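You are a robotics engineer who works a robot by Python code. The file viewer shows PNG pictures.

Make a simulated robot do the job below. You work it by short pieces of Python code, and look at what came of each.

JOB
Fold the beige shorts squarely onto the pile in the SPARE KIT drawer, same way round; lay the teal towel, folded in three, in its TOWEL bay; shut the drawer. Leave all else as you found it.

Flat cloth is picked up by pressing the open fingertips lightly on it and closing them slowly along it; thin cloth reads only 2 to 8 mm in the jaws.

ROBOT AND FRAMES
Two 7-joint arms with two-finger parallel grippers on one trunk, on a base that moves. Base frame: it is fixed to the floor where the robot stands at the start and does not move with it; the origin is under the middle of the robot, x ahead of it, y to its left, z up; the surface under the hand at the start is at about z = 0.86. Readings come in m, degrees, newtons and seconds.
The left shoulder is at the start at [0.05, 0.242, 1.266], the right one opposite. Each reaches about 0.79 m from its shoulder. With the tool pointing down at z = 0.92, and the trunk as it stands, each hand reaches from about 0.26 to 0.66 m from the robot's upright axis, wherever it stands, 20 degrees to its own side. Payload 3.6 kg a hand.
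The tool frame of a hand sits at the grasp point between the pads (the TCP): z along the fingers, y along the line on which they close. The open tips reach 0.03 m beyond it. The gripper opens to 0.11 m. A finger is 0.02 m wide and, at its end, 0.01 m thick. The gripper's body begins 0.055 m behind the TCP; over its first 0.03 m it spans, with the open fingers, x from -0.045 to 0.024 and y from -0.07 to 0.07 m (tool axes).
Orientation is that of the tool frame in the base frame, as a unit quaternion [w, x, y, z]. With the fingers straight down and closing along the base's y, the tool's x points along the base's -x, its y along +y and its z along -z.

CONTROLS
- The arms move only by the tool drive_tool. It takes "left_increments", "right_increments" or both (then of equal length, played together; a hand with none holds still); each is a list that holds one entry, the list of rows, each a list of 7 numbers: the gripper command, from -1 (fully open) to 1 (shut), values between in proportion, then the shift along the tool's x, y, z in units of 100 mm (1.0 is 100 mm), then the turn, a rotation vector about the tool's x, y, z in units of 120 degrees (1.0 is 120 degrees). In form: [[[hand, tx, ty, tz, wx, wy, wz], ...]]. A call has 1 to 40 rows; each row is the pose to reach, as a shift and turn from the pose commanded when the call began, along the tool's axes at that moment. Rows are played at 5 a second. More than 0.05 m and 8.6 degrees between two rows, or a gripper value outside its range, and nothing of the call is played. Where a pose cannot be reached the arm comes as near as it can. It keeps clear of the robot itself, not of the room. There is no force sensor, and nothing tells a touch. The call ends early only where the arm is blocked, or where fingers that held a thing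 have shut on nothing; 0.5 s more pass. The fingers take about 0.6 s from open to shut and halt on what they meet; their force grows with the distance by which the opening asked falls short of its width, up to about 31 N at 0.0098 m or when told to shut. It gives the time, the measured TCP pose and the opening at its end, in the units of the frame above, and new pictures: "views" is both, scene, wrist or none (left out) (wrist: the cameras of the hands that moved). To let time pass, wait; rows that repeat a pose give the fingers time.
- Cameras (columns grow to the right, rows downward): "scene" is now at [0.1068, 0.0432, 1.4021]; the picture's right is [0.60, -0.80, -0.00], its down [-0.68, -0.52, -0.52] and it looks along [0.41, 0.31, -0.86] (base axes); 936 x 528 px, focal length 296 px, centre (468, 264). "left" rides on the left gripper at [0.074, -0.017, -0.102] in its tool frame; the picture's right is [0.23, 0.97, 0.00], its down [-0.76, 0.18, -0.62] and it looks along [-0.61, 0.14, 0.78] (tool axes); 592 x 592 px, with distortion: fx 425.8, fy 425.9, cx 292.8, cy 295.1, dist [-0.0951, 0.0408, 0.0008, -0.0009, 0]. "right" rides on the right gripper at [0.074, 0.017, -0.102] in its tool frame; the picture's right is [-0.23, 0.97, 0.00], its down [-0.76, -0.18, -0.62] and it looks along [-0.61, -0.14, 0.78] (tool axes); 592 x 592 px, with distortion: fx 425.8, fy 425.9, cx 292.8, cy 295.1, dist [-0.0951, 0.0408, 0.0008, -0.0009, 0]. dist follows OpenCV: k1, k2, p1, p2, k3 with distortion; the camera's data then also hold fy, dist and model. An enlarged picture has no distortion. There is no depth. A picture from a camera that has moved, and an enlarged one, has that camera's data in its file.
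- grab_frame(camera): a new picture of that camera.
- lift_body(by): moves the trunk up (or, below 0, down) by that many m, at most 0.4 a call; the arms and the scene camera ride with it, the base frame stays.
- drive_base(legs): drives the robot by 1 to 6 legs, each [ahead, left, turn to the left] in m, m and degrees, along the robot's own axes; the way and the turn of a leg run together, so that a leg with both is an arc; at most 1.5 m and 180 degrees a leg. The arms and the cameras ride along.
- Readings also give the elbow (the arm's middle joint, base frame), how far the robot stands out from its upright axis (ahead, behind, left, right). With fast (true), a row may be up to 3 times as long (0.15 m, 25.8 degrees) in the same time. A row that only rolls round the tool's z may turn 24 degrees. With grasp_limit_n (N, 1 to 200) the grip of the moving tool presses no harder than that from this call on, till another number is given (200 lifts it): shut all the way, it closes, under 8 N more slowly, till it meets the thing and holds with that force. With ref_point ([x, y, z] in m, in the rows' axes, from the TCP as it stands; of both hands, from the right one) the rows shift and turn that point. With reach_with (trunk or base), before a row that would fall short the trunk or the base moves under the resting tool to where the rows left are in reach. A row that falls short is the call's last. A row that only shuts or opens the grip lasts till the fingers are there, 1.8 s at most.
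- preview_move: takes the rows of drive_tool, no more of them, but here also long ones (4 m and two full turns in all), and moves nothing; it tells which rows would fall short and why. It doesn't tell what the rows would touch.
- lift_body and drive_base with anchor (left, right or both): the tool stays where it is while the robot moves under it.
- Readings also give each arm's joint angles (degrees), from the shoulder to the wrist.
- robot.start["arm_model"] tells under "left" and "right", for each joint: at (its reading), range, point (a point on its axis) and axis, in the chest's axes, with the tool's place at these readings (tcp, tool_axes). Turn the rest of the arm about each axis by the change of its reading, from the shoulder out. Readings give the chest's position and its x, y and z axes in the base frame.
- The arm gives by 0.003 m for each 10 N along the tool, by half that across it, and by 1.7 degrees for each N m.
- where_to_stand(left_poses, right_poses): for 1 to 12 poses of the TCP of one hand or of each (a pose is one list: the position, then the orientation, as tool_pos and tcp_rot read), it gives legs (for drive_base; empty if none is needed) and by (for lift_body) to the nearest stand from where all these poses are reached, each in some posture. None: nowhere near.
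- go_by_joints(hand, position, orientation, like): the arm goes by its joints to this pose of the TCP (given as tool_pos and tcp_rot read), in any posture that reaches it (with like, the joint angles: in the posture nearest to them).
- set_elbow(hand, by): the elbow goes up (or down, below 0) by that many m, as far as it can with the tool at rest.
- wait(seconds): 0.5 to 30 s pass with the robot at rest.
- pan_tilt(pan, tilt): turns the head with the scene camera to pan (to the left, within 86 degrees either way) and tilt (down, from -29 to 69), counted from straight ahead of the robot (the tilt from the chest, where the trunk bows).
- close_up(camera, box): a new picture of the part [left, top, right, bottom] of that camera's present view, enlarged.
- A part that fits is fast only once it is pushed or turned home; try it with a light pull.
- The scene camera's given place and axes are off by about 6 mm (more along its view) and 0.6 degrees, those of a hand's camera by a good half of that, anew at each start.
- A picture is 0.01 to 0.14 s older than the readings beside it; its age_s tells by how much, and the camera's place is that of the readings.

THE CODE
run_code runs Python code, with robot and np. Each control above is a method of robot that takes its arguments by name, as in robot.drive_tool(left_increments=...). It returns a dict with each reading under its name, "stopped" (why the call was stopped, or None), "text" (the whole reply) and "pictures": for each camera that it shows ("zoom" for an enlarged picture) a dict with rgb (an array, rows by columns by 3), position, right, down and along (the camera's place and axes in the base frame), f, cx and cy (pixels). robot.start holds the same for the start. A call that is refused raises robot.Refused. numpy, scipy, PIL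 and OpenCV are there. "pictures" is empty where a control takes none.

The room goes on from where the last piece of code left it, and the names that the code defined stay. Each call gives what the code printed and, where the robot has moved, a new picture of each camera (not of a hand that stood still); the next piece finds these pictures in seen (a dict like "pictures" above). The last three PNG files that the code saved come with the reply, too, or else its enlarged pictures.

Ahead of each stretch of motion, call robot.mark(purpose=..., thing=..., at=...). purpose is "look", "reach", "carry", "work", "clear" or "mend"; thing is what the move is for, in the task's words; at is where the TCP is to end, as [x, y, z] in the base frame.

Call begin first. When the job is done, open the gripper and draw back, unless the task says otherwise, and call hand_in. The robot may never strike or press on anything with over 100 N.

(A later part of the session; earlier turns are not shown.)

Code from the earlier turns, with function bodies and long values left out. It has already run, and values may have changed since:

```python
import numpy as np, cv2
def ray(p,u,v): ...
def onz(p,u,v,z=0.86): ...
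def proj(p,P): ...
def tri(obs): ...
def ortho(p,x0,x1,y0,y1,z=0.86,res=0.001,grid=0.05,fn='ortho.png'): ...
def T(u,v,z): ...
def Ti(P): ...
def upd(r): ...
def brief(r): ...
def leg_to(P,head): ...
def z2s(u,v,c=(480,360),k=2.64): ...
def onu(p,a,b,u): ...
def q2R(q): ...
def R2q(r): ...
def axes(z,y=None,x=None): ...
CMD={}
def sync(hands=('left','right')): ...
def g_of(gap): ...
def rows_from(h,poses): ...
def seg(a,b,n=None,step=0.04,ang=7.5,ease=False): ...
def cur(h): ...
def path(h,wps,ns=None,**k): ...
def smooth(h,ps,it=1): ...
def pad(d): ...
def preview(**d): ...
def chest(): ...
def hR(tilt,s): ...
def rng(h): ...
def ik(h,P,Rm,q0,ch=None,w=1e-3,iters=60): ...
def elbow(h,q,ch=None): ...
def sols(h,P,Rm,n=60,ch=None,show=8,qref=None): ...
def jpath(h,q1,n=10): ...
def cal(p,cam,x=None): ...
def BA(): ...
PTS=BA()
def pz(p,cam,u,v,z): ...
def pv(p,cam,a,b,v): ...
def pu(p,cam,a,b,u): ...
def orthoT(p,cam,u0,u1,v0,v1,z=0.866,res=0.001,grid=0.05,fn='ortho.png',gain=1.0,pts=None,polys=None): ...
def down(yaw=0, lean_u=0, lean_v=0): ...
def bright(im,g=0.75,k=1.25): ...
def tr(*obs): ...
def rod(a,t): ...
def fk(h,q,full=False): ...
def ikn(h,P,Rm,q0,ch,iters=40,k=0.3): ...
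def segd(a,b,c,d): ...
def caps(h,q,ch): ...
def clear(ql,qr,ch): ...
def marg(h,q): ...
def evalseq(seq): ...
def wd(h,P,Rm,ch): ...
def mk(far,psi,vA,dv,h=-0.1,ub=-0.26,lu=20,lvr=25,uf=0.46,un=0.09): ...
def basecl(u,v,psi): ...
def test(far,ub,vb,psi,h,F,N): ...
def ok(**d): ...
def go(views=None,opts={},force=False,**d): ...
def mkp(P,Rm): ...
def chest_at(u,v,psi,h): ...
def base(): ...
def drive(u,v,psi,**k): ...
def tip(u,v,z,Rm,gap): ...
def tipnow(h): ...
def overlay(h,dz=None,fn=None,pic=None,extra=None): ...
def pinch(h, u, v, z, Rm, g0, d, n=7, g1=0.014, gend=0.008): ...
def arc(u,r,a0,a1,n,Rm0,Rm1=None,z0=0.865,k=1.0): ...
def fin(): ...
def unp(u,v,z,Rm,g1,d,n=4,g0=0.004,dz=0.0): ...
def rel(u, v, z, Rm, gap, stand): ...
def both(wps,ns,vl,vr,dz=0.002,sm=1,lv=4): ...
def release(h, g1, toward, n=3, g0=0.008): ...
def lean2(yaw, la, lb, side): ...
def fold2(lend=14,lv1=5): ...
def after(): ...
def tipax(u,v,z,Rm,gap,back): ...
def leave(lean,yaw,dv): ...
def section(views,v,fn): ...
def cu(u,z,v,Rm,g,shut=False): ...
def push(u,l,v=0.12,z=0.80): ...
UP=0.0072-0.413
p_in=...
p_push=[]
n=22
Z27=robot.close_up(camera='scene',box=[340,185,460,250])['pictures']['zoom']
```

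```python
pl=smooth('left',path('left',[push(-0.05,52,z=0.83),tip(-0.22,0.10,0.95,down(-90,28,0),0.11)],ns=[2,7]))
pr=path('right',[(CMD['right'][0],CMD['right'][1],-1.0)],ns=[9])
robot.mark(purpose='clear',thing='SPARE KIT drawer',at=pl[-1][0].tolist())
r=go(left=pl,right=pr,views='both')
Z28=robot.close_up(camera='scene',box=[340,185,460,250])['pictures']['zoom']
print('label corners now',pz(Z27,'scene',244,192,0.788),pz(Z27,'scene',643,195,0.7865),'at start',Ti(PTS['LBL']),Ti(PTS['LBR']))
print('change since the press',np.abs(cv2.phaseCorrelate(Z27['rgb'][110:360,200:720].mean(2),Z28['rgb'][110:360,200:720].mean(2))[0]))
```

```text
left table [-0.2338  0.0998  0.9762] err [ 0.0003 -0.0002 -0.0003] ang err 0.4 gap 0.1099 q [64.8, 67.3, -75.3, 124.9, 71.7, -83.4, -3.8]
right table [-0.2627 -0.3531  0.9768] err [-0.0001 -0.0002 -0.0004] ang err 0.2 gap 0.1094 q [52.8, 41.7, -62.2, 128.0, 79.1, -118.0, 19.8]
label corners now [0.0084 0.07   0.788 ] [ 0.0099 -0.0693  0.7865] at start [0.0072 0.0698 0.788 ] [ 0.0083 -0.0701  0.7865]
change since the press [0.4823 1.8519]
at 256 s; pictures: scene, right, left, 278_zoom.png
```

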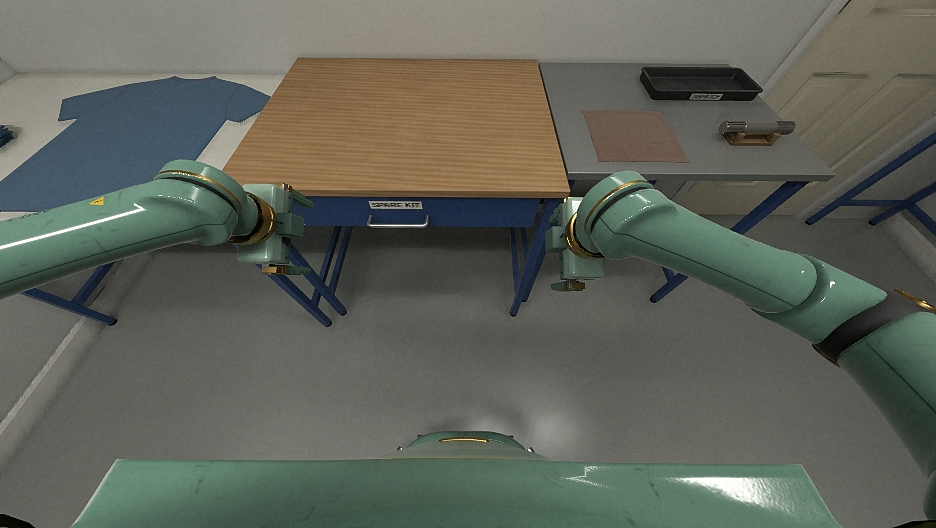

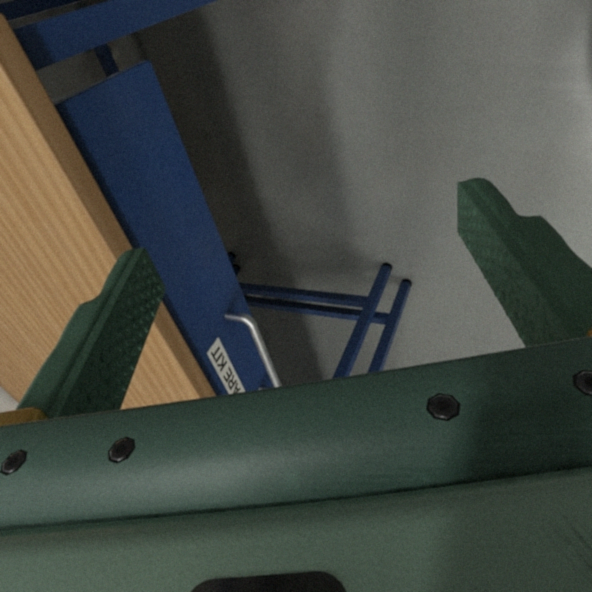

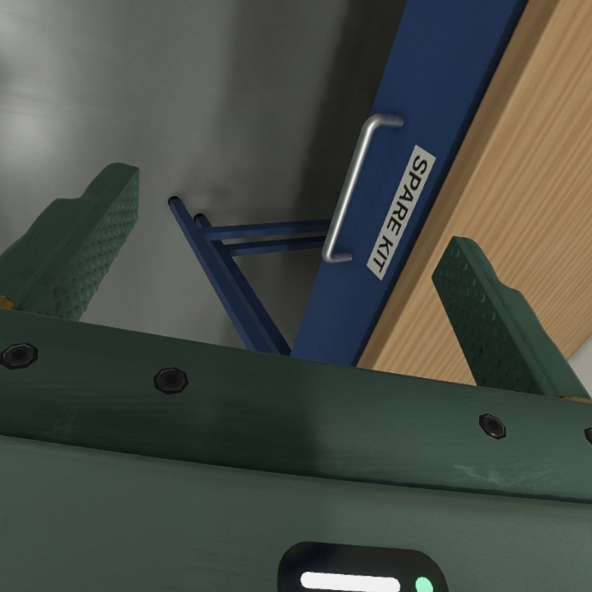

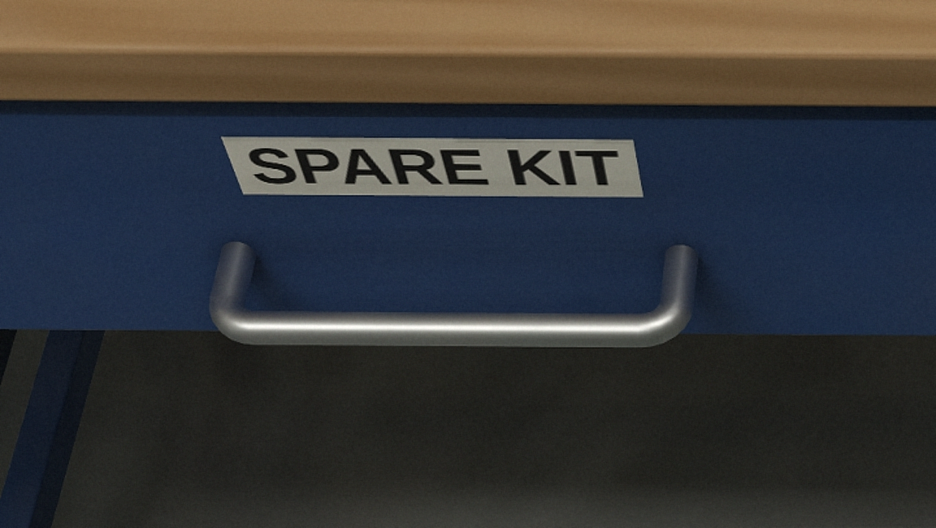

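Request:
hand_in()

```text
Handed in.
```

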